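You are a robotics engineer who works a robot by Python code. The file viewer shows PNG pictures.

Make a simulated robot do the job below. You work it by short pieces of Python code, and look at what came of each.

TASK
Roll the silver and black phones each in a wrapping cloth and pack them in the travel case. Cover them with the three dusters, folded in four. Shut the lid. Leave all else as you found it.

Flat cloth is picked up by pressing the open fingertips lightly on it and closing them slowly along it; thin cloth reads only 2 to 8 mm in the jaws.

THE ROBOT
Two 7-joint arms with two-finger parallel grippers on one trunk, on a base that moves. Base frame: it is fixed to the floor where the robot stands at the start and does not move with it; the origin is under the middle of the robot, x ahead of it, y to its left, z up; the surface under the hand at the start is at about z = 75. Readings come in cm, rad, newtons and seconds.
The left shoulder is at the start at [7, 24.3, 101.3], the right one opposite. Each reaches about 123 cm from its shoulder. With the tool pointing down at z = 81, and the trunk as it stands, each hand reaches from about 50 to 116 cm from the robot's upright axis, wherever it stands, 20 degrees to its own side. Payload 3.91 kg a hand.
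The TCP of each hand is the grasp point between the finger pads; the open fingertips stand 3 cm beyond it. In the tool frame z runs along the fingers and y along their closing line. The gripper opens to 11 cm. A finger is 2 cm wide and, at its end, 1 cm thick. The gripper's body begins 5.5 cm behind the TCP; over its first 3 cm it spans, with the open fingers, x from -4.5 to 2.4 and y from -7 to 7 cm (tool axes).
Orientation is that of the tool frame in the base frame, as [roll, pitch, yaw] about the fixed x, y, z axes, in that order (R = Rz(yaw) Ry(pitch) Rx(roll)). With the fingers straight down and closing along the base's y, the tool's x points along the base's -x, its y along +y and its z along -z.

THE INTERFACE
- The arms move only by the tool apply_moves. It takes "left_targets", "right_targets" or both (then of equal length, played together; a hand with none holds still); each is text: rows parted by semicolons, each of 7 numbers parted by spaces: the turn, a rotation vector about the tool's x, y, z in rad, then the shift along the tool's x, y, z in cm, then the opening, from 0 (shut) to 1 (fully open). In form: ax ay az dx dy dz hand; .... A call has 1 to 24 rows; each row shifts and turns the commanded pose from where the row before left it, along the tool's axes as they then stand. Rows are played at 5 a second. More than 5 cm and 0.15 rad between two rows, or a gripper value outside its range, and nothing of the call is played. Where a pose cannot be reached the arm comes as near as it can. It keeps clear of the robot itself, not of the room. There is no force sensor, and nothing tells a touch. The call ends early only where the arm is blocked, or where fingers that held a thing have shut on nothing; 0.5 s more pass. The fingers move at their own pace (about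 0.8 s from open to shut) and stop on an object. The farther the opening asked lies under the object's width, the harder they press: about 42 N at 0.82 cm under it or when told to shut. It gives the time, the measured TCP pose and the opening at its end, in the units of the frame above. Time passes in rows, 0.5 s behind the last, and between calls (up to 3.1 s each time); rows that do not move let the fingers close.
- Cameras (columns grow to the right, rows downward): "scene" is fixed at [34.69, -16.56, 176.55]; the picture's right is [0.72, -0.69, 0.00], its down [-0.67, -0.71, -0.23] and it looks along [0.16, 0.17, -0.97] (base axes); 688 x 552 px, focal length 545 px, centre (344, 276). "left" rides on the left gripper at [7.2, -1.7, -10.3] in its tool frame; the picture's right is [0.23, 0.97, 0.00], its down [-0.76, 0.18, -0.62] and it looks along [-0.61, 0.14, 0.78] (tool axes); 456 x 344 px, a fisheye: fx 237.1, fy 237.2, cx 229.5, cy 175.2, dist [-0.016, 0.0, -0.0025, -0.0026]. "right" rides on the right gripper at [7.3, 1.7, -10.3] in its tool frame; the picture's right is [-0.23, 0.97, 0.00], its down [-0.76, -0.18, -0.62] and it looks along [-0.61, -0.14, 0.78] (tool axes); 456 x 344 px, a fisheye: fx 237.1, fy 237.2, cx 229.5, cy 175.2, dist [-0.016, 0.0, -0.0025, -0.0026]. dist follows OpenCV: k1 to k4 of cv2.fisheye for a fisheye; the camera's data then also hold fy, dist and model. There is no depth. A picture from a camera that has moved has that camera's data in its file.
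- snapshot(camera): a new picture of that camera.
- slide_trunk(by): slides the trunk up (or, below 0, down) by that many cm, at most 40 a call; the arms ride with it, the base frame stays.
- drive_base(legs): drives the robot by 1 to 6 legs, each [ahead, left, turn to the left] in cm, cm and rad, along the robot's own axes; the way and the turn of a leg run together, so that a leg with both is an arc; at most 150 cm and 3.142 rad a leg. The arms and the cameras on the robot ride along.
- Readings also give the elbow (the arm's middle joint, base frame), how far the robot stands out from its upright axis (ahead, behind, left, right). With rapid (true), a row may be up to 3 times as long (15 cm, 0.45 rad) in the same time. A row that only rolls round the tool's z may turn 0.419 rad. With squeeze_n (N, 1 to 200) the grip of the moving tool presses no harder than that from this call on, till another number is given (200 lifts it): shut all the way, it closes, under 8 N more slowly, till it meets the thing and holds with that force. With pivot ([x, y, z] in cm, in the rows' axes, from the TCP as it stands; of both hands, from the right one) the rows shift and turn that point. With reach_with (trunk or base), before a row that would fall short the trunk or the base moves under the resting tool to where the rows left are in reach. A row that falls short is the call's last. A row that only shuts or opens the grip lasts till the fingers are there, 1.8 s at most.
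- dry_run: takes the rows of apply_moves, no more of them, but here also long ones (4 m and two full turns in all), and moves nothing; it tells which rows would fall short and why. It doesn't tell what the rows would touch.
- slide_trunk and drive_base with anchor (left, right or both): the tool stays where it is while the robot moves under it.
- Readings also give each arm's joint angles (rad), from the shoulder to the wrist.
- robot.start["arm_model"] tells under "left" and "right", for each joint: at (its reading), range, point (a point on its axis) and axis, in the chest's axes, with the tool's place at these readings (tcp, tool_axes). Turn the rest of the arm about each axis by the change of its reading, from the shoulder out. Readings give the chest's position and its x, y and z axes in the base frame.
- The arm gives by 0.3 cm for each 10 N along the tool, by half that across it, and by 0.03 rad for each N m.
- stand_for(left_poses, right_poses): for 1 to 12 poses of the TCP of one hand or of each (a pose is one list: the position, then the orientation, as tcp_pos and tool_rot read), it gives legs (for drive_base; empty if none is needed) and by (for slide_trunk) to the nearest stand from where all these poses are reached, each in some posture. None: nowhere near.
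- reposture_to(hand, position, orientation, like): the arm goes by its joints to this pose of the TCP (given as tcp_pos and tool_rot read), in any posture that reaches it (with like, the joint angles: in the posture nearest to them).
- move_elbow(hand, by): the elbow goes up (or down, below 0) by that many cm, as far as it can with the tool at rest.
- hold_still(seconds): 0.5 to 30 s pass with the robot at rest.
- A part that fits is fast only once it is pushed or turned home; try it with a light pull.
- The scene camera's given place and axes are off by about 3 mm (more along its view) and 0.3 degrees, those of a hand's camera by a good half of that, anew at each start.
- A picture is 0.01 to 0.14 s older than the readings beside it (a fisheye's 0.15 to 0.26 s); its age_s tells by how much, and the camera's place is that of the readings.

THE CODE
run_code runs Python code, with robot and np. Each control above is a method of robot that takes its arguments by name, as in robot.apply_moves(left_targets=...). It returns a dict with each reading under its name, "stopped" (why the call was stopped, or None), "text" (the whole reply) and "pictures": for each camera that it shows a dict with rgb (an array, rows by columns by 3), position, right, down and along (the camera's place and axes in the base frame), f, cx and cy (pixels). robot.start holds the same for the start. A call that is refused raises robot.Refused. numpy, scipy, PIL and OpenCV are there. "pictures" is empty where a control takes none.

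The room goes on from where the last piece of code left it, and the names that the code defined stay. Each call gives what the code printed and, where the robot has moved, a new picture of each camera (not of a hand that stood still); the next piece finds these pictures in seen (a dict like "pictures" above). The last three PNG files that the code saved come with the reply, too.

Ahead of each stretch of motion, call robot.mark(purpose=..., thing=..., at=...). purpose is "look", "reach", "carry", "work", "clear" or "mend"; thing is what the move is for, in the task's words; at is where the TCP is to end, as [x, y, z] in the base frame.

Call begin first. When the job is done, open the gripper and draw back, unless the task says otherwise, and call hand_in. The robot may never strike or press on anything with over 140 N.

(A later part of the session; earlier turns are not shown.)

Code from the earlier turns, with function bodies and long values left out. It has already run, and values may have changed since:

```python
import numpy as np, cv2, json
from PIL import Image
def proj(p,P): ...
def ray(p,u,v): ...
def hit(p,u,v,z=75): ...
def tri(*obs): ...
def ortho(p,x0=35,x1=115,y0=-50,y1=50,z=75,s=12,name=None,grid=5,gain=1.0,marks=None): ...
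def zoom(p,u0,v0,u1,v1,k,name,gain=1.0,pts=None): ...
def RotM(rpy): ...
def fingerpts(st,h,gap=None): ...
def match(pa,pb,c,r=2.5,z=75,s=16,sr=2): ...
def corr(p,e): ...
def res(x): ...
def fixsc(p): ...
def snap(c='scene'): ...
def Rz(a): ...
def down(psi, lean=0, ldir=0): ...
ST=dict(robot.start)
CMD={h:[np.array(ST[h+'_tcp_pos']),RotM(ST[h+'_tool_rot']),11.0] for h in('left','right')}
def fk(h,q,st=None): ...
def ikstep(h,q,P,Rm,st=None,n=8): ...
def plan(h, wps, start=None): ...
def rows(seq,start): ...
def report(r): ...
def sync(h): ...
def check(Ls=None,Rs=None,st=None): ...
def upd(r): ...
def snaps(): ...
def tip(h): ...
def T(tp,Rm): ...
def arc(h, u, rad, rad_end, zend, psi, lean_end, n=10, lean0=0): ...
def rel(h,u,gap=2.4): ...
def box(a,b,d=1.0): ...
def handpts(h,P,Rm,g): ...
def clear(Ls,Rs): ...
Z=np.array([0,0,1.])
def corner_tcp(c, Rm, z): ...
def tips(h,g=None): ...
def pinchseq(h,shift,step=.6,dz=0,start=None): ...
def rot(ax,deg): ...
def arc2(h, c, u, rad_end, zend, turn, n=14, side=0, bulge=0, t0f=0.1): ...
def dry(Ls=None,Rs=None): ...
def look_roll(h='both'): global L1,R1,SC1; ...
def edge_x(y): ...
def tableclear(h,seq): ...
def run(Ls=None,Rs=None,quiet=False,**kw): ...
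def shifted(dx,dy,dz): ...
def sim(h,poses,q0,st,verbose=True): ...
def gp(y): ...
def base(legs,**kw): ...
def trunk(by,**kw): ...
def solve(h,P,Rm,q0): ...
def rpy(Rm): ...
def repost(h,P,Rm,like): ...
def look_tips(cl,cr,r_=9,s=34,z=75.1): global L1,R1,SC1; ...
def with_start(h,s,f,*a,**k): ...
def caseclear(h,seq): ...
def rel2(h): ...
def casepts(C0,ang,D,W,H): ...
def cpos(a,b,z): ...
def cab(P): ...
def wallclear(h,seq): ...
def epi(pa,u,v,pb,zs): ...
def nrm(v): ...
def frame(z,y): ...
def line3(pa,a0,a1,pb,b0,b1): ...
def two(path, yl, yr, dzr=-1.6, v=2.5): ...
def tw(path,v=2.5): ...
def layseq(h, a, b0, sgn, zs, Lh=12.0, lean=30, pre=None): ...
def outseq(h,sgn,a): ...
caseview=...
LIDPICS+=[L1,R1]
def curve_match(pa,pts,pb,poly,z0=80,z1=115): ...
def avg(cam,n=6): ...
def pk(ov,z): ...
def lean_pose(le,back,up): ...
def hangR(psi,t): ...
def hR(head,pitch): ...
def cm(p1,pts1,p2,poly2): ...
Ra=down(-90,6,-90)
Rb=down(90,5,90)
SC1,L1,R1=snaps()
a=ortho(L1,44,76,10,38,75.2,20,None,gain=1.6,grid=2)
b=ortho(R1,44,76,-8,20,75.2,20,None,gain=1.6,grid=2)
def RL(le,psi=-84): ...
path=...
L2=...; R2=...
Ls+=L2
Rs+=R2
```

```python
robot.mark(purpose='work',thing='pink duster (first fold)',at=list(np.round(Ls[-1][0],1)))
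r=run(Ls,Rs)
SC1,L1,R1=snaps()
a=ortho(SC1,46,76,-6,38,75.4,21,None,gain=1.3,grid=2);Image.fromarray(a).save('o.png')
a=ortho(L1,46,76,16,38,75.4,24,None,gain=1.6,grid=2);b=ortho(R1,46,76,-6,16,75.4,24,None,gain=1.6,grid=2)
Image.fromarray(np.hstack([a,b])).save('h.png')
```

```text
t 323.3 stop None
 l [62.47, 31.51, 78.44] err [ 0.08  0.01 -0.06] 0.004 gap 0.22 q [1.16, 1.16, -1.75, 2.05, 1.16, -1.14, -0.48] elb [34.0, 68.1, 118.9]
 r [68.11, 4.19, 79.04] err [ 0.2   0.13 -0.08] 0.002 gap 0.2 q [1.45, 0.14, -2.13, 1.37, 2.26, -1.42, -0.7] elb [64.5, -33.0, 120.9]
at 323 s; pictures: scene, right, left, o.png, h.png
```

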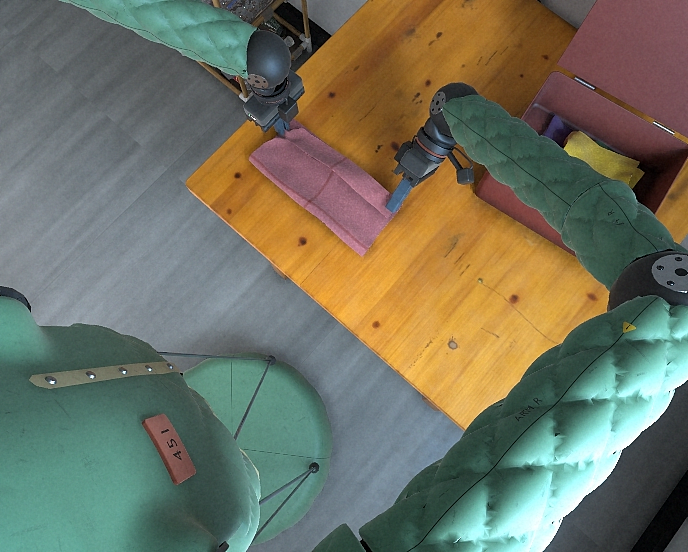

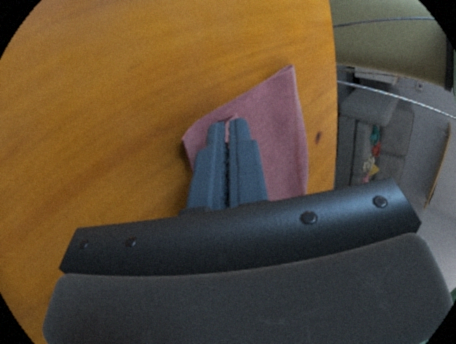

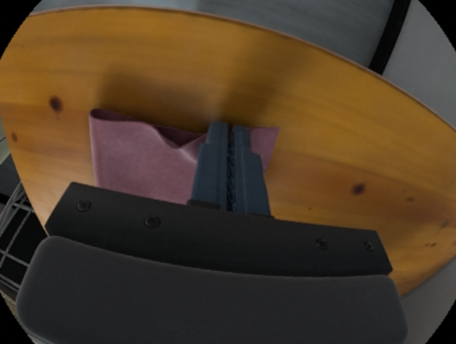

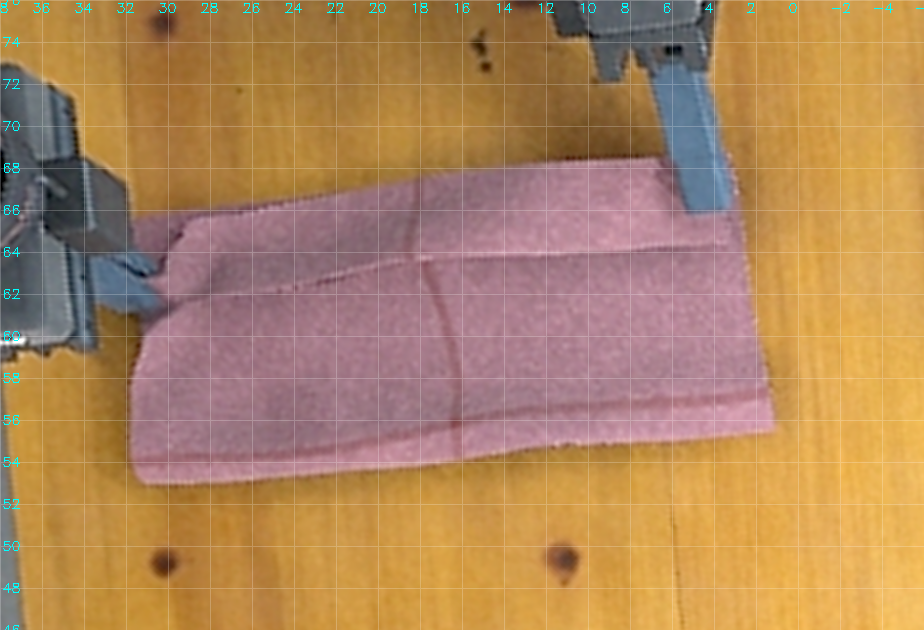

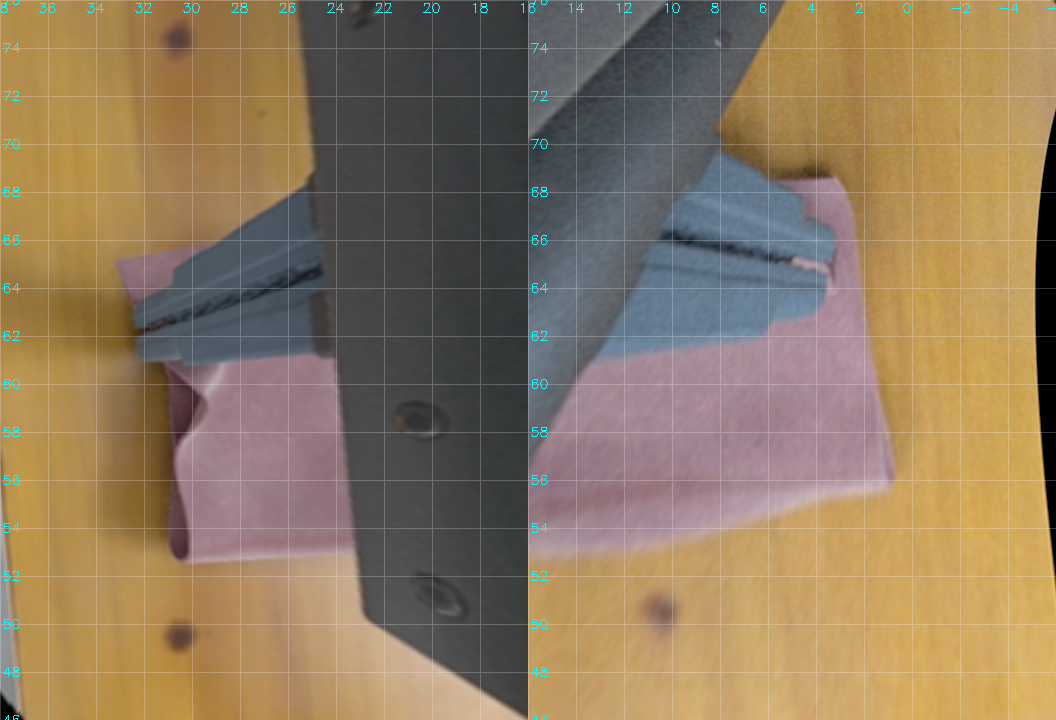

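```python
p,Rm,g=CMD['left'];e=np.array([np.cos(np.radians(6)),np.sin(np.radians(6)),0])
Ls=[(p+e*(gg/2),Rm,gg) for gg in(.7,1.4,2.1,2.8,3.3)];Ls+=Ls[-1:]
Ls+=plan('left',[(Ls[-1][0]+Z*2.5,None,None,1.3),((60,42,98),down(-55),3.3,3.5)],Ls[-1])
p,Rm,g=CMD['right']
Rs=plan('right',[(None,None,None,1,3),(p+Z*.2,None,2.2,1,2),(p-Rm[:,2]*3.6+Z*.3+np.array([0,.6,0]),None,2.2,1.3),((68,10,88),down(65,22,190),4,3),((60.6,16.6,85),down(6),6.5,3)])
print(len(Ls),len(Rs),caseclear('right',Rs),tableclear('right',Rs));clear(Ls,Rs);check(Ls,Rs);ok=dry(Ls,Rs)
if ok and caseclear('right',Rs)>1.5:
    robot.mark(purpose='clear',thing='pink duster',at=[60.6,16.6,85])
    r=run(Ls,Rs)
    SC1,L1,R1=snaps()
    ortho(R1,48,74,-3,37,75.5,26,'o.png',gain=1.3,grid=2,marks=[(60.6,16.6)])
    ortho(SC1,48,74,-3,37,75.5,22,'s.png',gain=1.3,grid=2)
```

```text
14 21 3.05 0.72
hand-hand 13.1 at 20 of 21 min z [75.47 75.72]
left 14 margin [1.61 1.14 0.82 0.33 1.46 0.62 2.5 ] end [ 1.36  1.43 -1.61  2.19  1.4  -1.39 -0.19] elbow [ 22.  74. 127.]
right 21 margin [0.97 0.07 0.05 0.73 0.57 0.53 1.48] end [ 1.99 -0.33 -2.52  1.78  2.02 -0.49  1.52] elbow [ 59.  -8. 147.]
every row is in reach
t 328.7 stop None
 l [59.96, 42.11, 97.69] err [-0.04  0.11 -0.31] 0.004 gap 3.32 q [1.33, 1.44, -1.57, 2.2, 1.4, -1.4, -0.18] elb [21.5, 73.2, 126.8]
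 r [60.64, 16.76, 85.0] err [0.04 0.16 0.  ] 0.007 gap 6.49 q [1.76, -0.08, -2.26, 1.8, 1.62, -0.85, 1.68] elb [64.3, -21.4, 137.4]
at 329 s; pictures: scene, right, left, o.png, s.png
```

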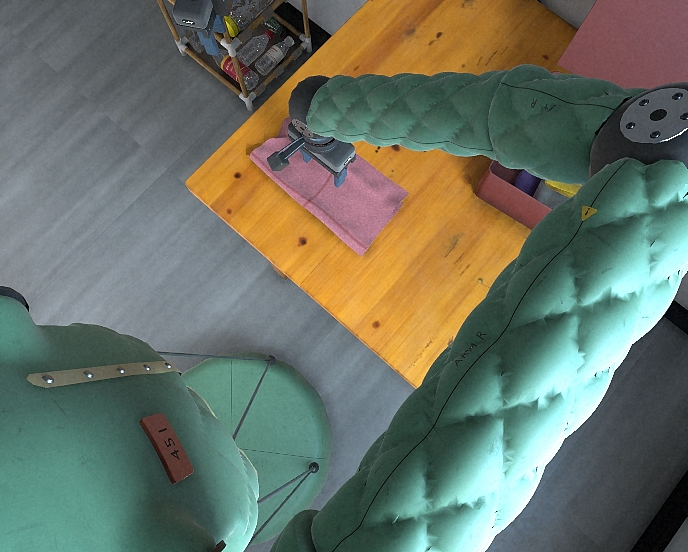

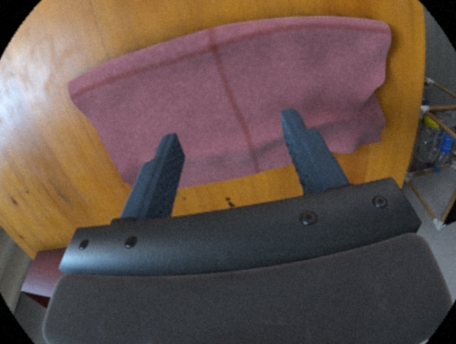

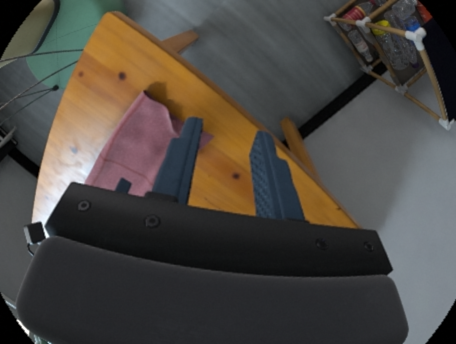

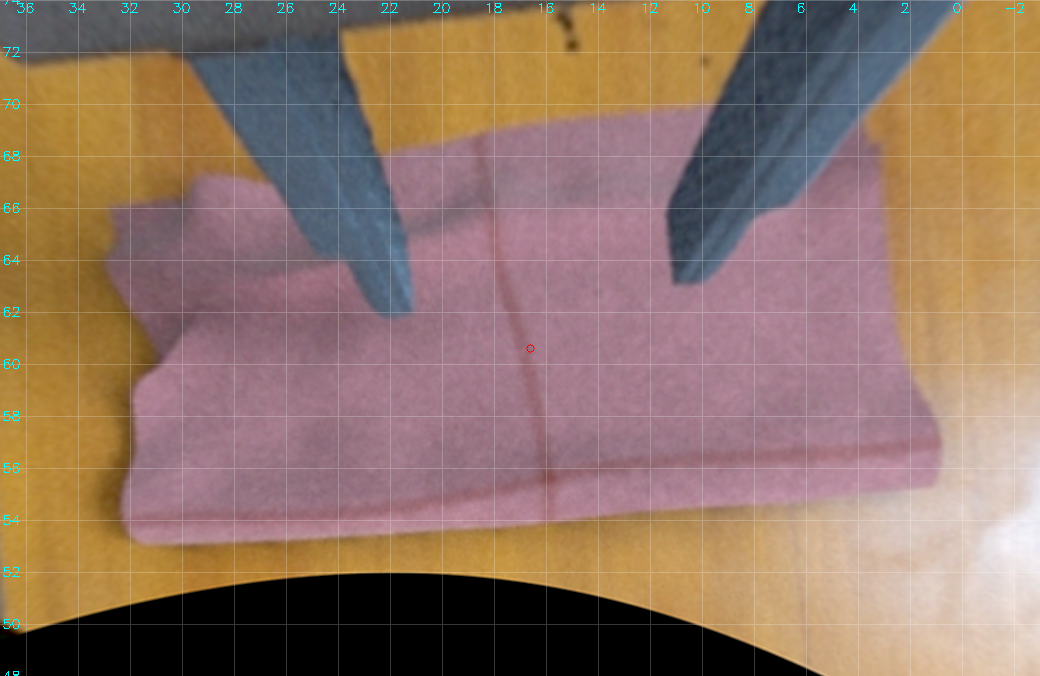

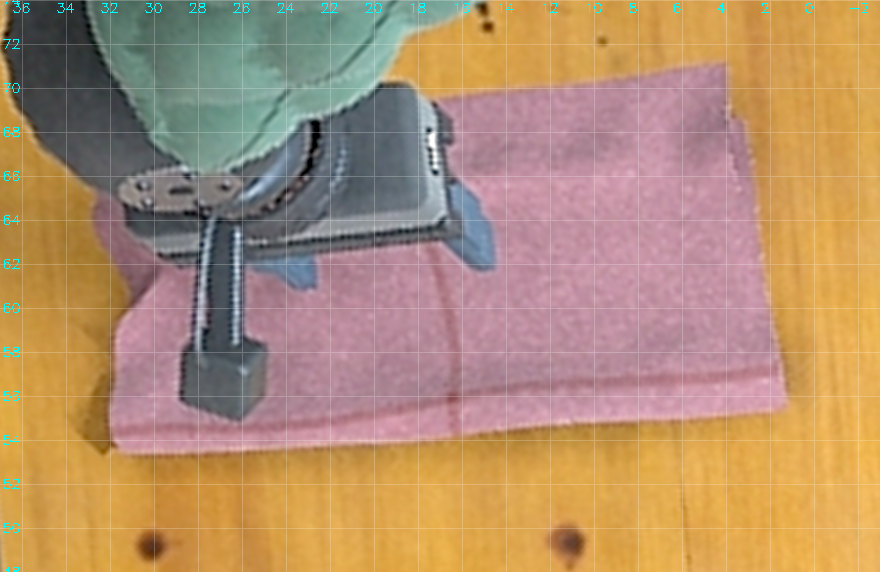

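```python
robot.mark(purpose='reach',thing='pink duster (middle line, for the second fold)',at=[61.1,16.7,78.1])
Rs=plan('right',[((61.1,16.7,79.6),down(8),6.4,2.5),((61.1,16.7,78.1),None,6.4,.8,2),(None,None,None,1,1)])
Rs+=pinchseq('right',[0,0,0],step=.7,start=Rs[-1])
ok=dry(None,Rs)
if ok:
    r=run(None,Rs,squeeze_n=30)
    SC1,L1,R1=snaps()
    zoom(R1,0,0,456,344,2,'r.png',1.3)
    ortho(SC1,48,76,-3,37,75.3,22,'o.png',gain=1.3,grid=2)
```

```text
every row is in reach
t 334.5 stop None
 l [60.0, 42.04, 97.74] err [ 0.    0.04 -0.26] 0.004 gap 3.32 q [1.33, 1.44, -1.57, 2.2, 1.4, -1.4, -0.18] elb [21.6, 73.2, 126.7]
 r [61.15, 16.86, 78.27] err [0.05 0.16 0.17] 0.003 gap 0.37 q [1.61, -0.06, -2.24, 1.72, 1.5, -0.9, 1.65] elb [65.0, -22.4, 129.2]
at 335 s; pictures: scene, right, r.png, o.png
```

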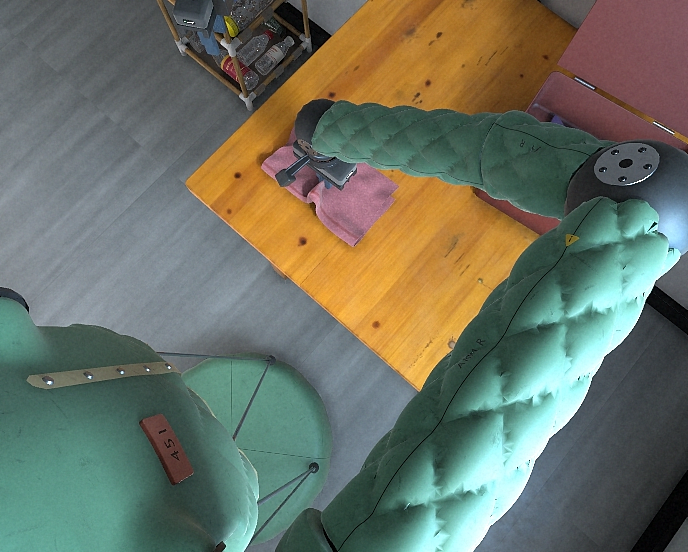

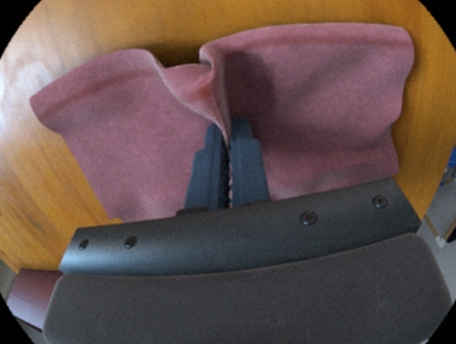

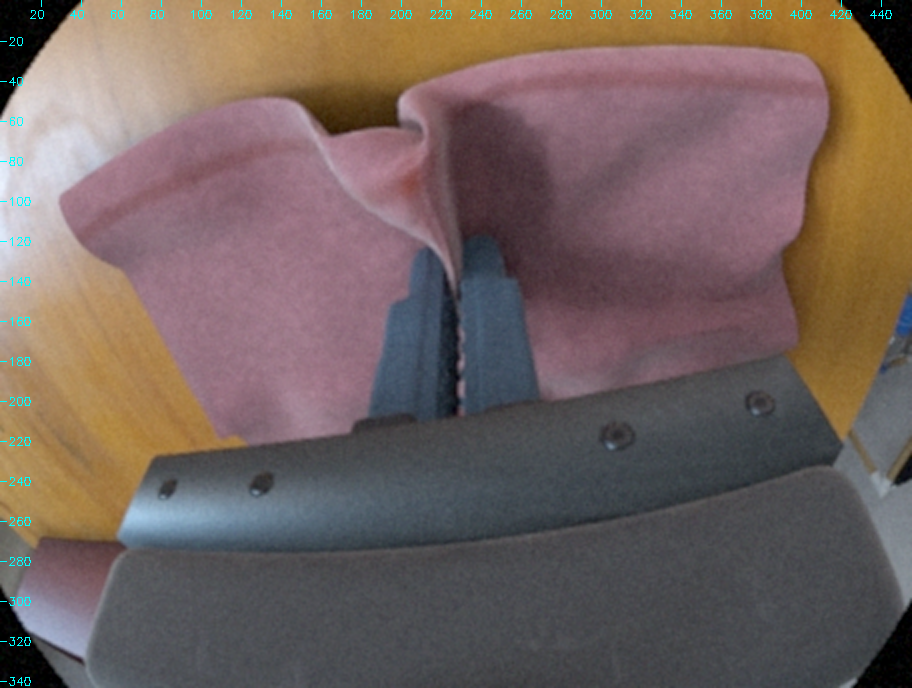

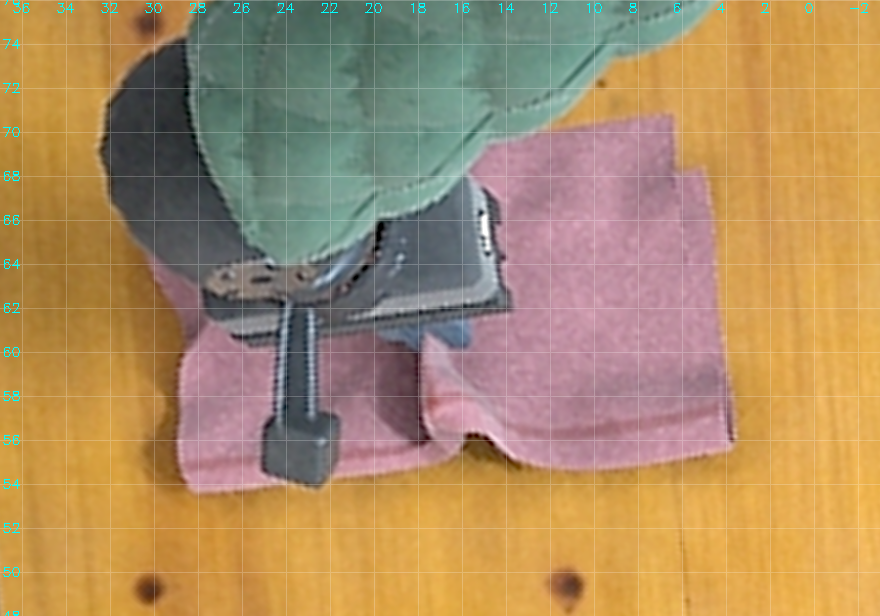

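```python
robot.mark(purpose='carry',thing='pink duster',at=list(np.round(cpos(12.2,14,85),1)))
Rs=plan('right',[((61.1,16.7,84),None,0,1.5),((62,16,95),None,0,2.2)])
r=run(None,Rs)
SC1,L1,R1=snaps()
zoom(R1,100,0,356,220,4,'r.png',1.4)
zoom(SC1,240,70,420,250,5,'s.png',1.3)
zoom(L1,0,60,256,260,4,'l.png',1.8)
```

```text
t 337.0 stop None
 l [60.0, 42.03, 97.75] err [ 0.    0.03 -0.25] 0.004 gap 3.32 q [1.37, 1.44, -1.61, 2.2, 1.4, -1.39, -0.18] elb [21.6, 73.2, 127.0]
 r [62.05, 16.17, 95.01] err [0.05 0.17 0.01] 0.003 gap 0.35 q [1.81, 0.04, -2.09, 1.86, 1.67, -1.02, 1.59] elb [64.2, -27.2, 140.3]
at 338 s; pictures: scene, right, r.png, s.png, l.png
```

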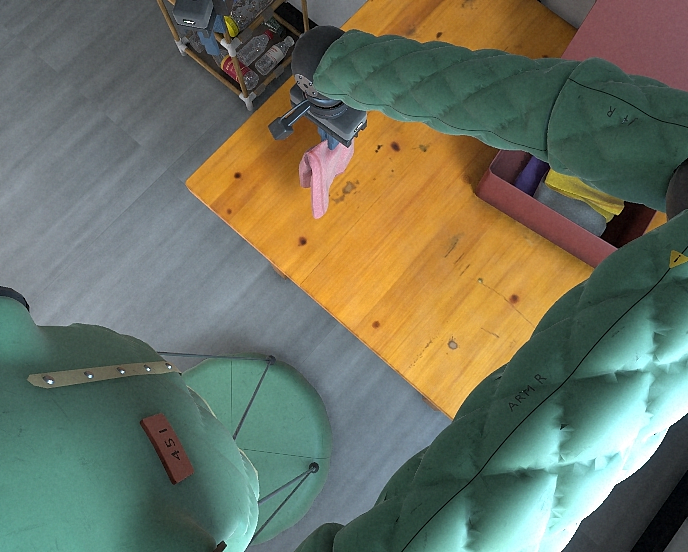

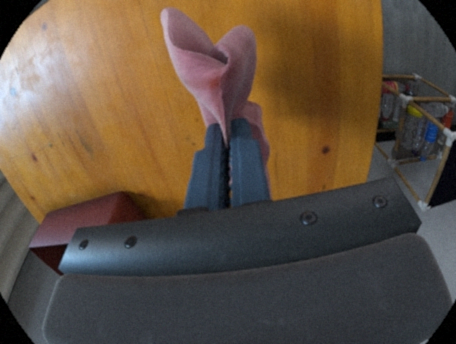

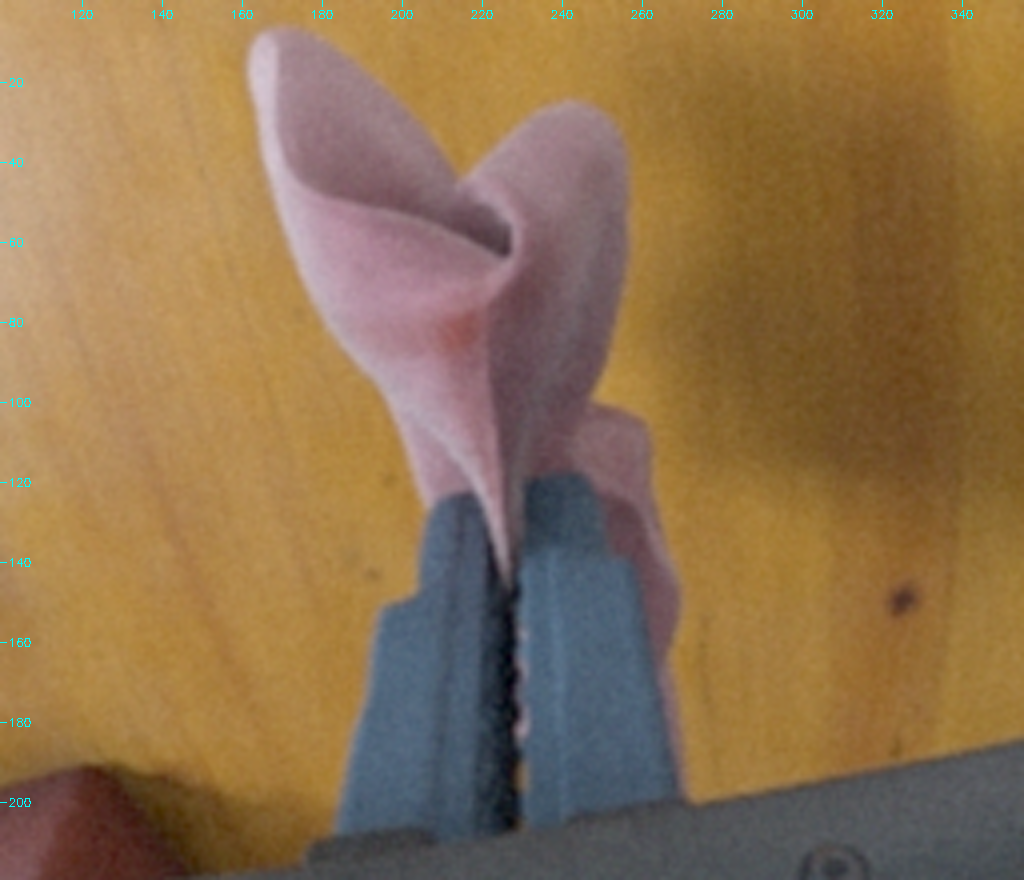

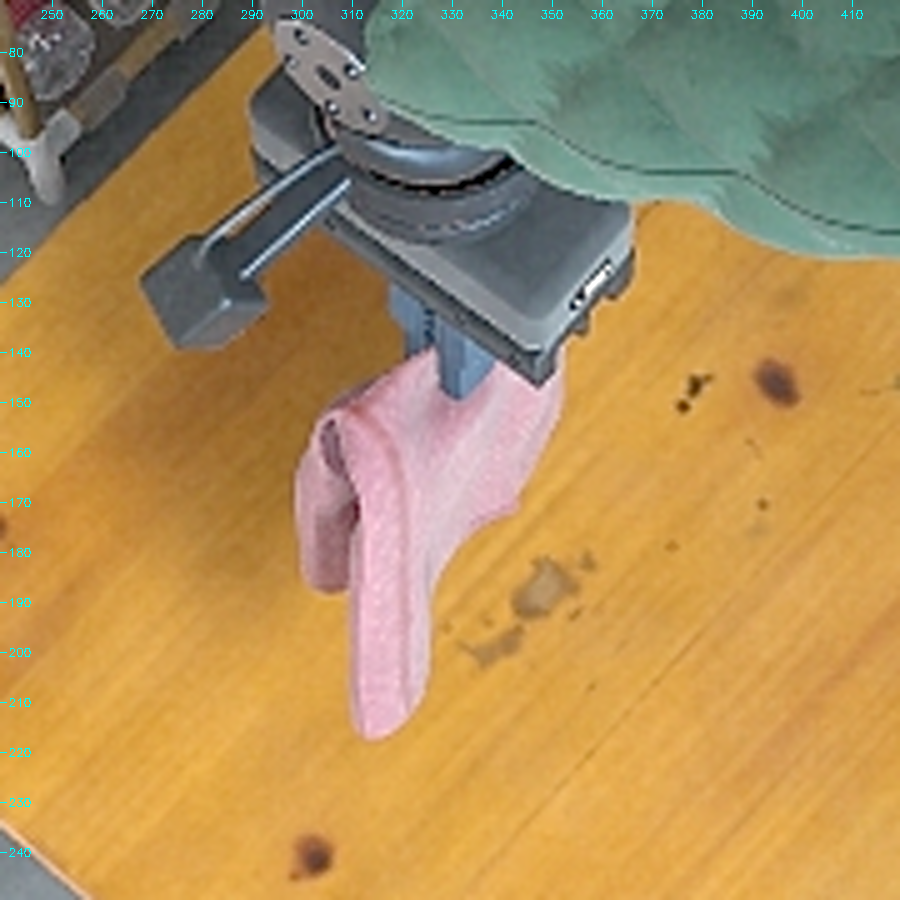

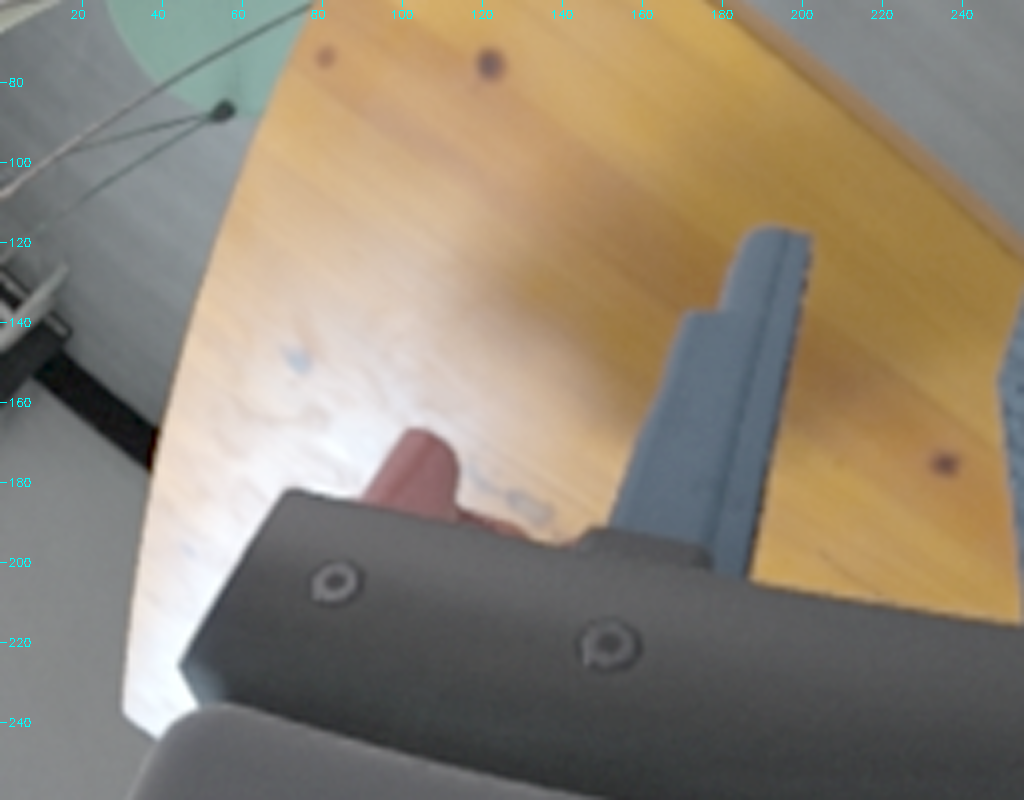

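```python
SC1,R1=avg('scene',2),avg('right',2)
Pm=np.array(ST['right_tcp_pos']);Rm_=RotM(ST['right_tool_rot'])
for nm,o in {'right near':((SC1,314,217),(R1,168,7)),'left near':((SC1,305,188),(R1,242,25)),'fold near':((SC1,306,151),(R1,222,68))}.items():
    X,e=tri(*o);print(nm,X.round(1),e,((X-Pm)@Rm_).round(1))
for z in(78,80,82): print(z,((hit(SC1,343,172,z)-Pm)@Rm_).round(1),((hit(R1,261,104,z)-Pm)@Rm_).round(1),((hit(R1,270,150,z)-Pm)@Rm_).round(1))
zoom(SC1,270,110,380,230,7,'s.png',1.3)
```

```text
right near [52.9 11.2 82.3] [np.float64(0.08), np.float64(0.08)] [ 9.8 -3.6 12.7]
left near [56.  17.7 79.1] [np.float64(0.36), np.float64(0.36)] [ 5.8  2.4 15.9]
fold near [56.8 16.3 95.8] [np.float64(0.11), np.float64(0.11)] [ 5.2  0.8 -0.7]
78 [-1.9 -1.2 17. ] [-3.9  2.9 17. ] [-10.9   3.1  17. ]
80 [-1.2 -1.7 15. ] [-3.1  2.8 15. ] [-9.5  3.  15. ]
82 [-0.5 -2.3 13. ] [-2.3  2.7 13. ] [-8.2  2.9 13. ]
at 339 s; pictures: s.png
```

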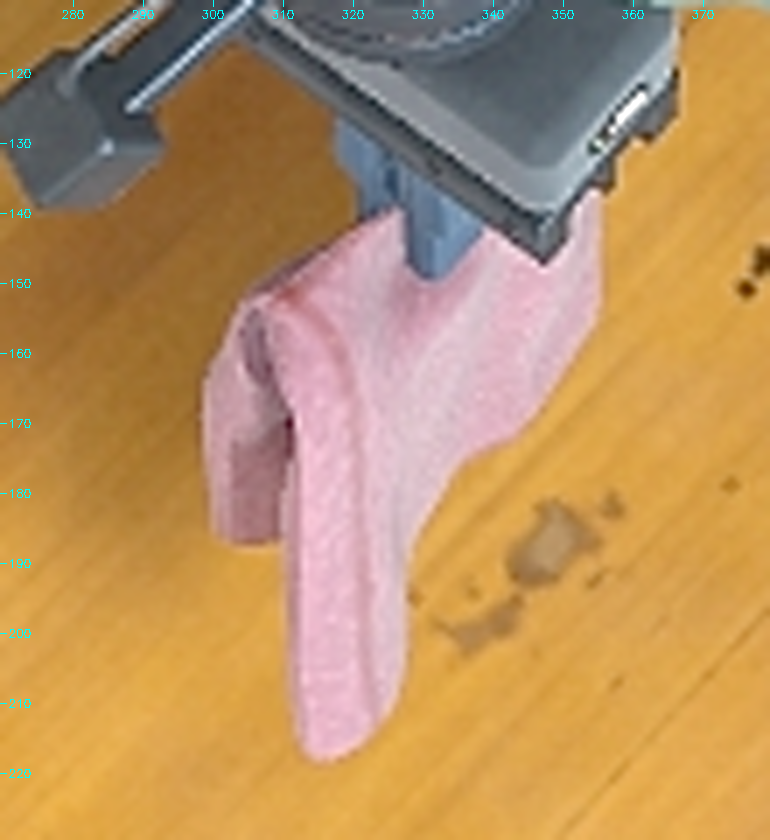

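```python
a=12.6;ld=12.1+90
w=[(7.0,96,3,3),(5.4,91,9,2),(5.2,87.9,15,1.6),(8.8,87.3,24,1.6),(12.3,85.3,31,1.6),(15.5,82.5,34,1.5)]
o=[((72,7,104),down(12.1),0,3.5),(cpos(9,7,104.5),None,0,3.5),(cpos(12.6,7.3,103.5),None,0,2.2)]
for b,z,le,v in w:
    Rm=down(12.1,le,ld);o.append((T(cpos(a,b,z),Rm),Rm,0,v))
Rs=plan('right',o)
wc=wallclear('right',Rs);print(len(Rs),wc);clear(None,Rs);check(None,Rs);ok=dry(None,Rs)
if ok and wc>1:
    r=run(None,Rs)
    SC1,L1,R1=snaps()
    zoom(R1,0,0,456,344,2,'r.png',1.6)
    zoom(SC1,480,70,660,270,5,'s.png',1.6)
```

```text
31 2.87
hand-hand 16.0 at 0 of 31 min z [95.   81.86]
right 31 margin [1.09 0.49 0.48 0.67 0.68 0.79 1.5 ] end [ 1.36  0.54 -1.79  1.13  2.19 -1.04  0.12] elbow [ 58. -53. 119.]
every row is in reach
t 346.7 stop None
 l [60.02, 42.01, 97.74] err [ 0.02  0.01 -0.26] 0.004 gap 3.32 q [1.37, 1.45, -1.61, 2.2, 1.4, -1.39, -0.19] elb [21.3, 73.3, 126.9]
 r [96.3, -18.31, 84.89] err [ 0.08  0.14 -0.1 ] 0.006 gap 0.35 q [1.38, 0.55, -1.79, 1.17, 2.17, -1.04, 0.15] elb [58.0, -53.8, 119.1]
at 347 s; pictures: scene, right, r.png, s.png
```

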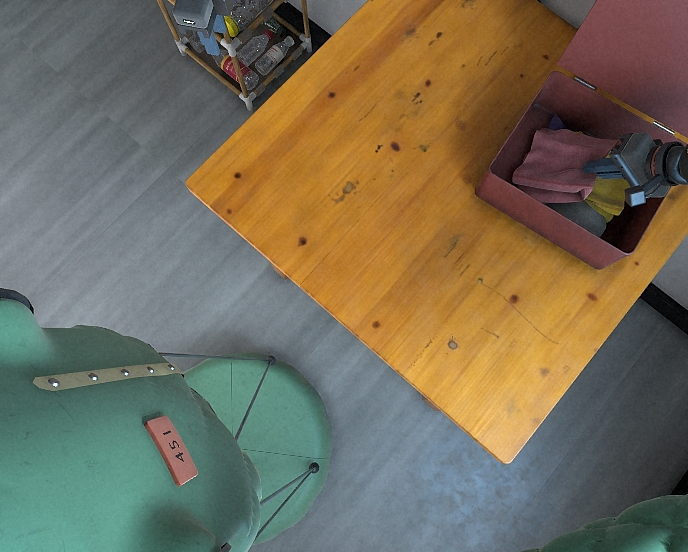

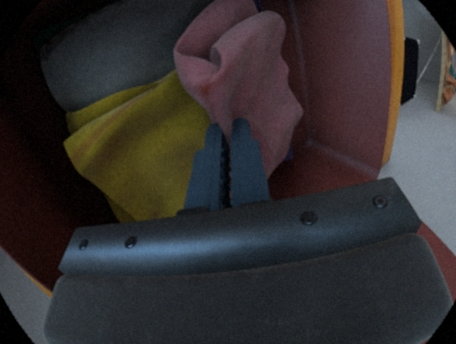

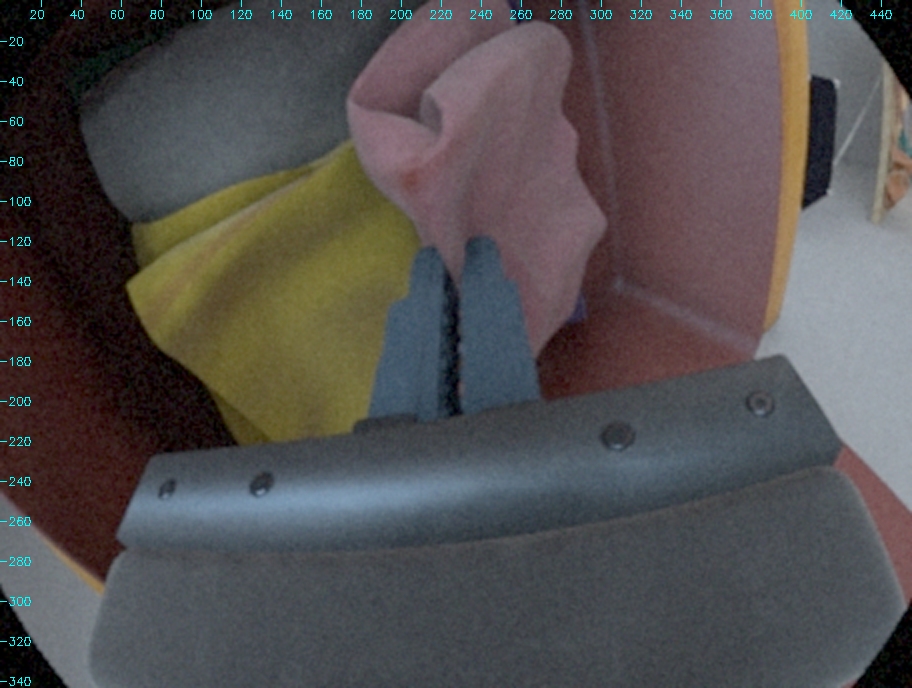

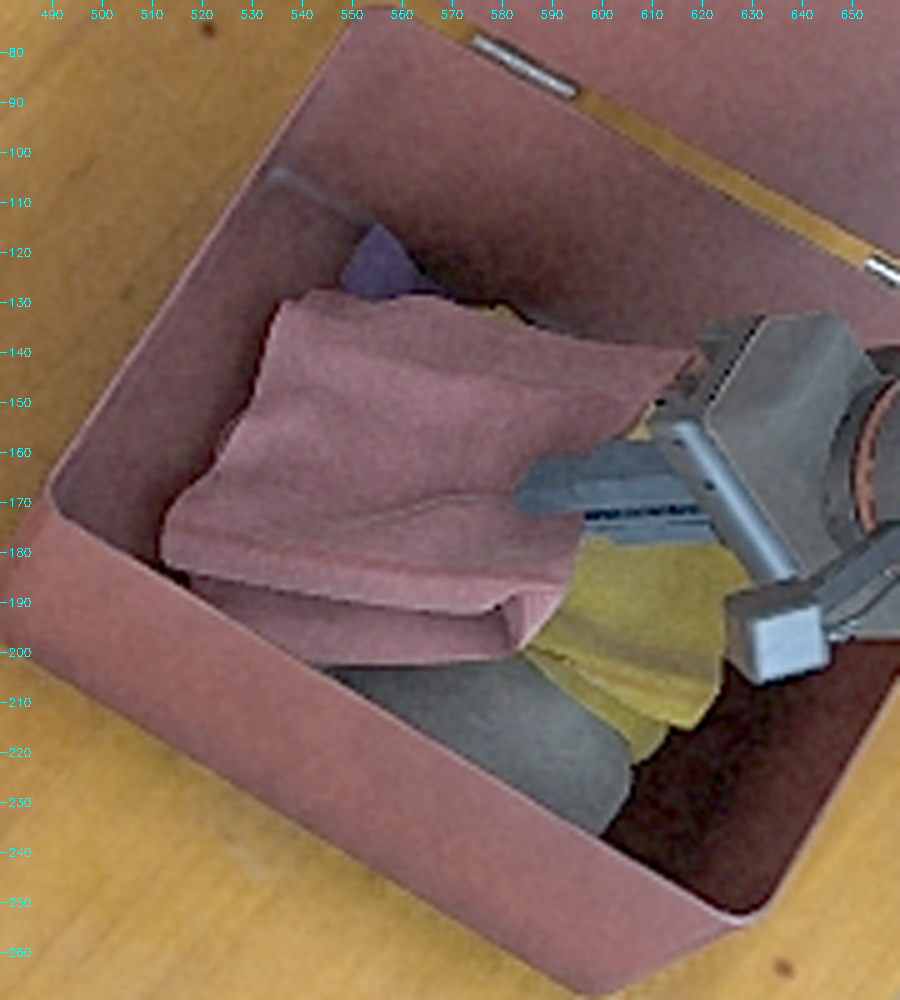

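```python
Rs=outseq('right',1,10)
wc=wallclear('right',Rs);print(len(Rs),wc);ok=dry(None,Rs)
if ok and wc>.9:
    robot.mark(purpose='clear',thing='pink duster',at=list(np.round(Rs[-1][0],1)))
    r=run(None,Rs)
    SC1,L1,R1=avg('scene',2),snap('left'),avg('right',4)
    Image.fromarray(caseview(R1,80)).save('c.png')
    zoom(R1,50,0,400,230,3,'r.png',1.7)
    zoom(SC1,480,70,660,270,5,'s.png',1.6)
```

```text
9 2.65
every row is in reach
t 349.1 stop None
 l [60.01, 41.98, 97.76] err [ 0.01 -0.02 -0.24] 0.004 gap 3.32 q [1.36, 1.44, -1.6, 2.2, 1.4, -1.39, -0.19] elb [21.4, 73.3, 126.9]
 r [93.13, -15.98, 95.96] err [ 0.08  0.11 -0.04] 0.006 gap 5.06 q [1.73, 0.46, -2.09, 1.44, 1.78, -1.14, 0.69] elb [60.6, -49.8, 135.4]
at 349 s; pictures: scene, right, c.png, r.png, s.png
```

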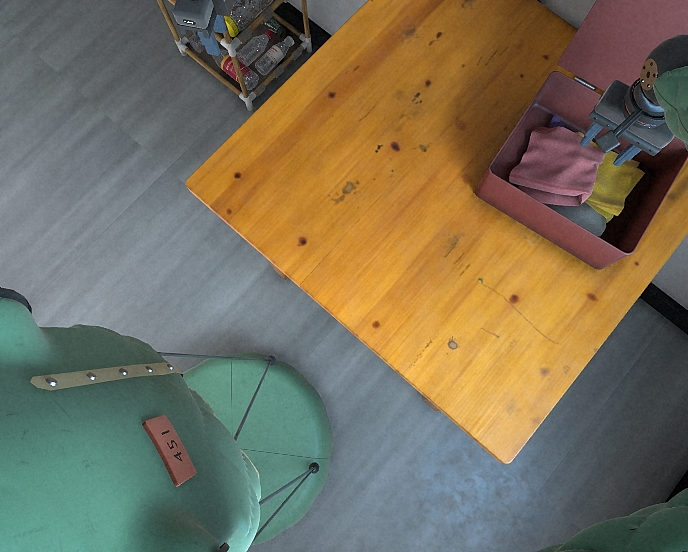

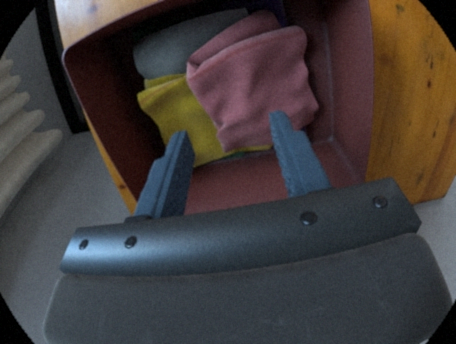

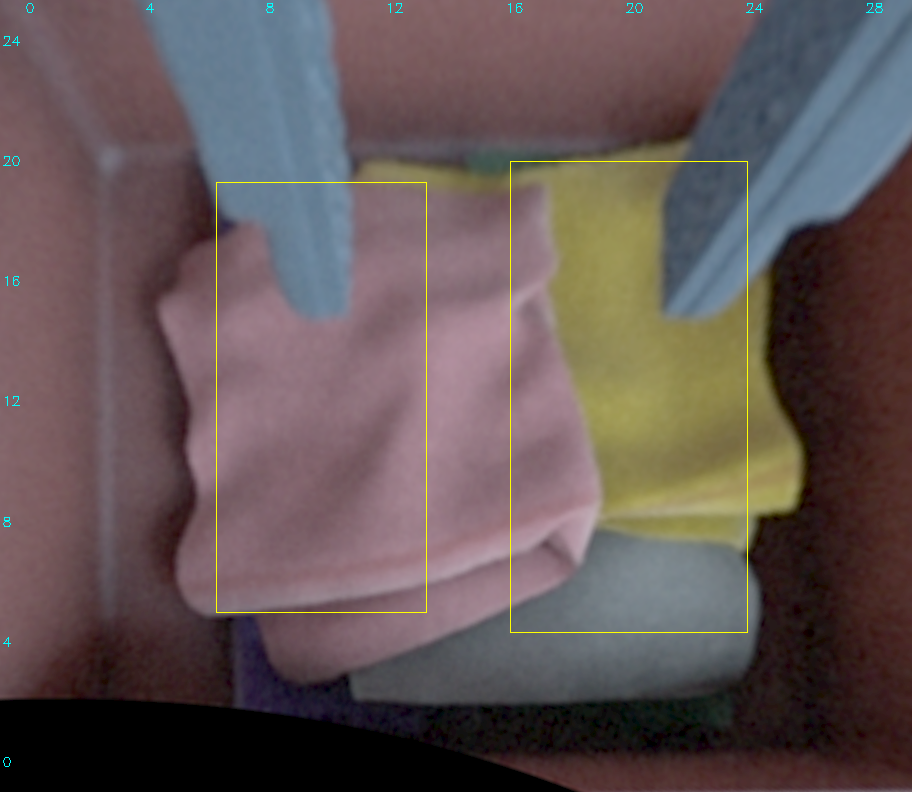

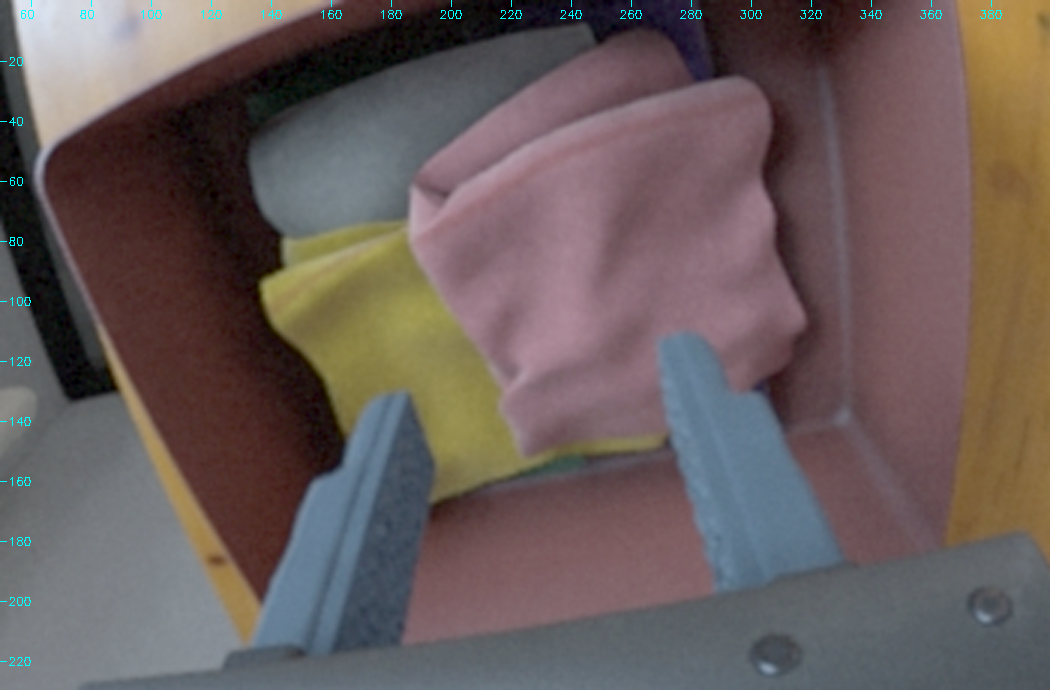

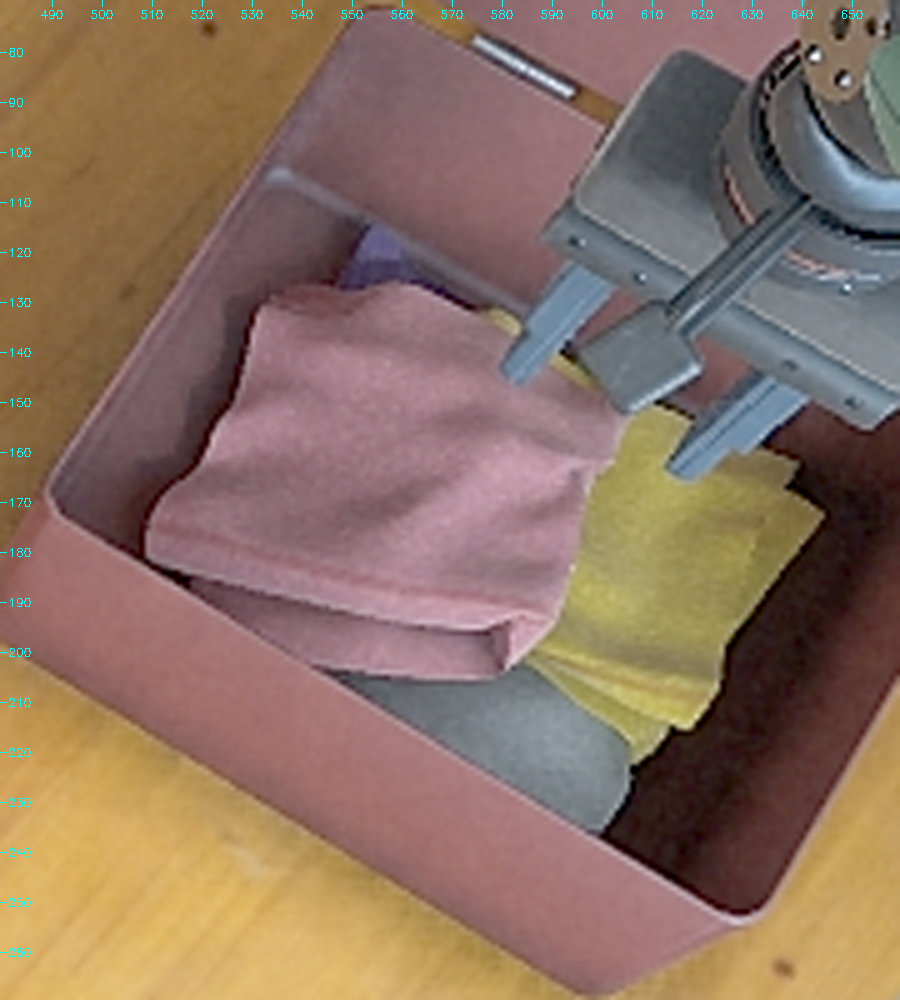

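```python
for nm,o in {'fold tip':((SC1,581,194),(R1,199,65)),'fold r':((SC1,591,195),(R1,188,80)),'fold low':((SC1,581,204),(R1,188,61)),'notch':((SC1,596,163),(R1,223,124)),'near left':((SC1,509,180),(R1,302,27)),'far left':((SC1,532,129),(R1,318,108))}.items():
    X,e=tri(*o);print(nm,cab(X).round(1),e)
FINAL_IN=(SC1,R1)
for i,p in enumerate(LIDPICS): print(i,p['rgb'].shape,np.round(p['position'],1))
zoom(LIDPICS[2],0,0,456,344,2,'l.png',1.6)
```

```text
fold tip [ 6.7 16.6 84. ] [np.float64(0.16), np.float64(0.16)]
fold r [ 8.1 18.3 82.9] [np.float64(0.19), np.float64(0.19)]
fold low [ 6.4 17.9 81.6] [np.float64(0.11), np.float64(0.11)]
notch [12.9 15.7 85. ] [np.float64(0.17), np.float64(0.17)]
near left [ 5.3  4.7 77.5] [np.float64(0.19), np.float64(0.19)]
far left [17.1  3.2 77. ] [np.float64(0.32), np.float64(0.32)]
0 (344, 456, 3) [26.2 13.9 80.5]
1 (344, 456, 3) [26.4 -4.2 85.1]
2 (344, 456, 3) [ 55.3   7.5 122.4]
3 (344, 456, 3) [ 59.9 -30.  102.1]
at 349 s; pictures: l.png
```

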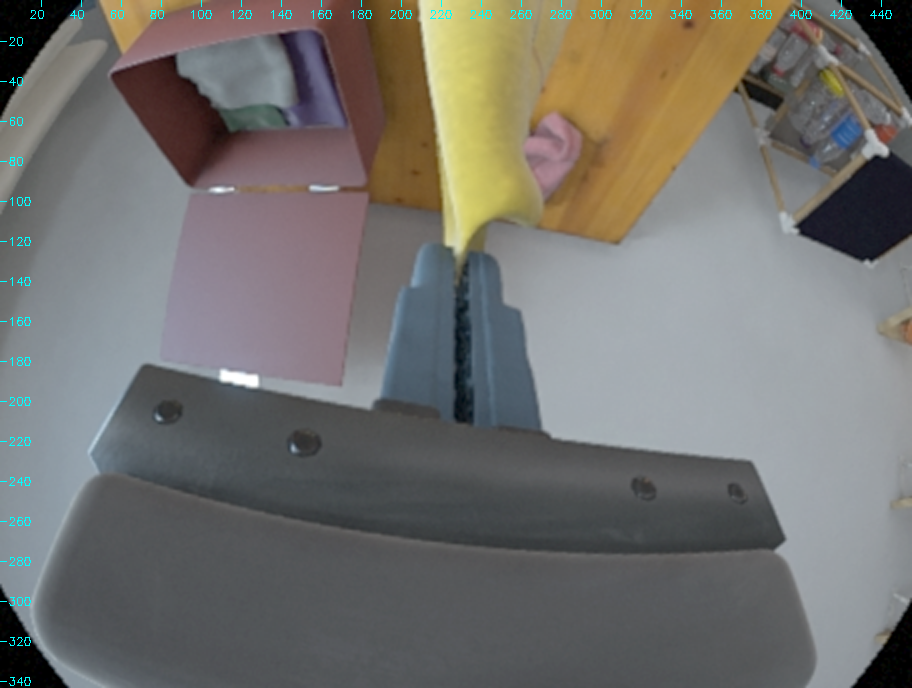

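```python
tab=cpos(31,14.2,111)
ims=[]
for p in LIDPICS:
    u,v=proj(p,tab[None])[0];u,v=int(u),int(v);print(u,v)
    u0=max(0,min(456-50,u-25));v0=max(0,min(344-40,v-20))
    ims.append(zoom(p,u0,v0,u0+50,v0+40,12,None,1.3,pts=[cpos(30.8,11.2,110.2),cpos(30.8,17.2,110.2)]))
Image.fromarray(np.vstack([np.hstack(ims[:2]),np.hstack(ims[2:])])).save('t.png')
```

```text
212 142
223 216
118 187
34 259
at 349 s; pictures: t.png
```

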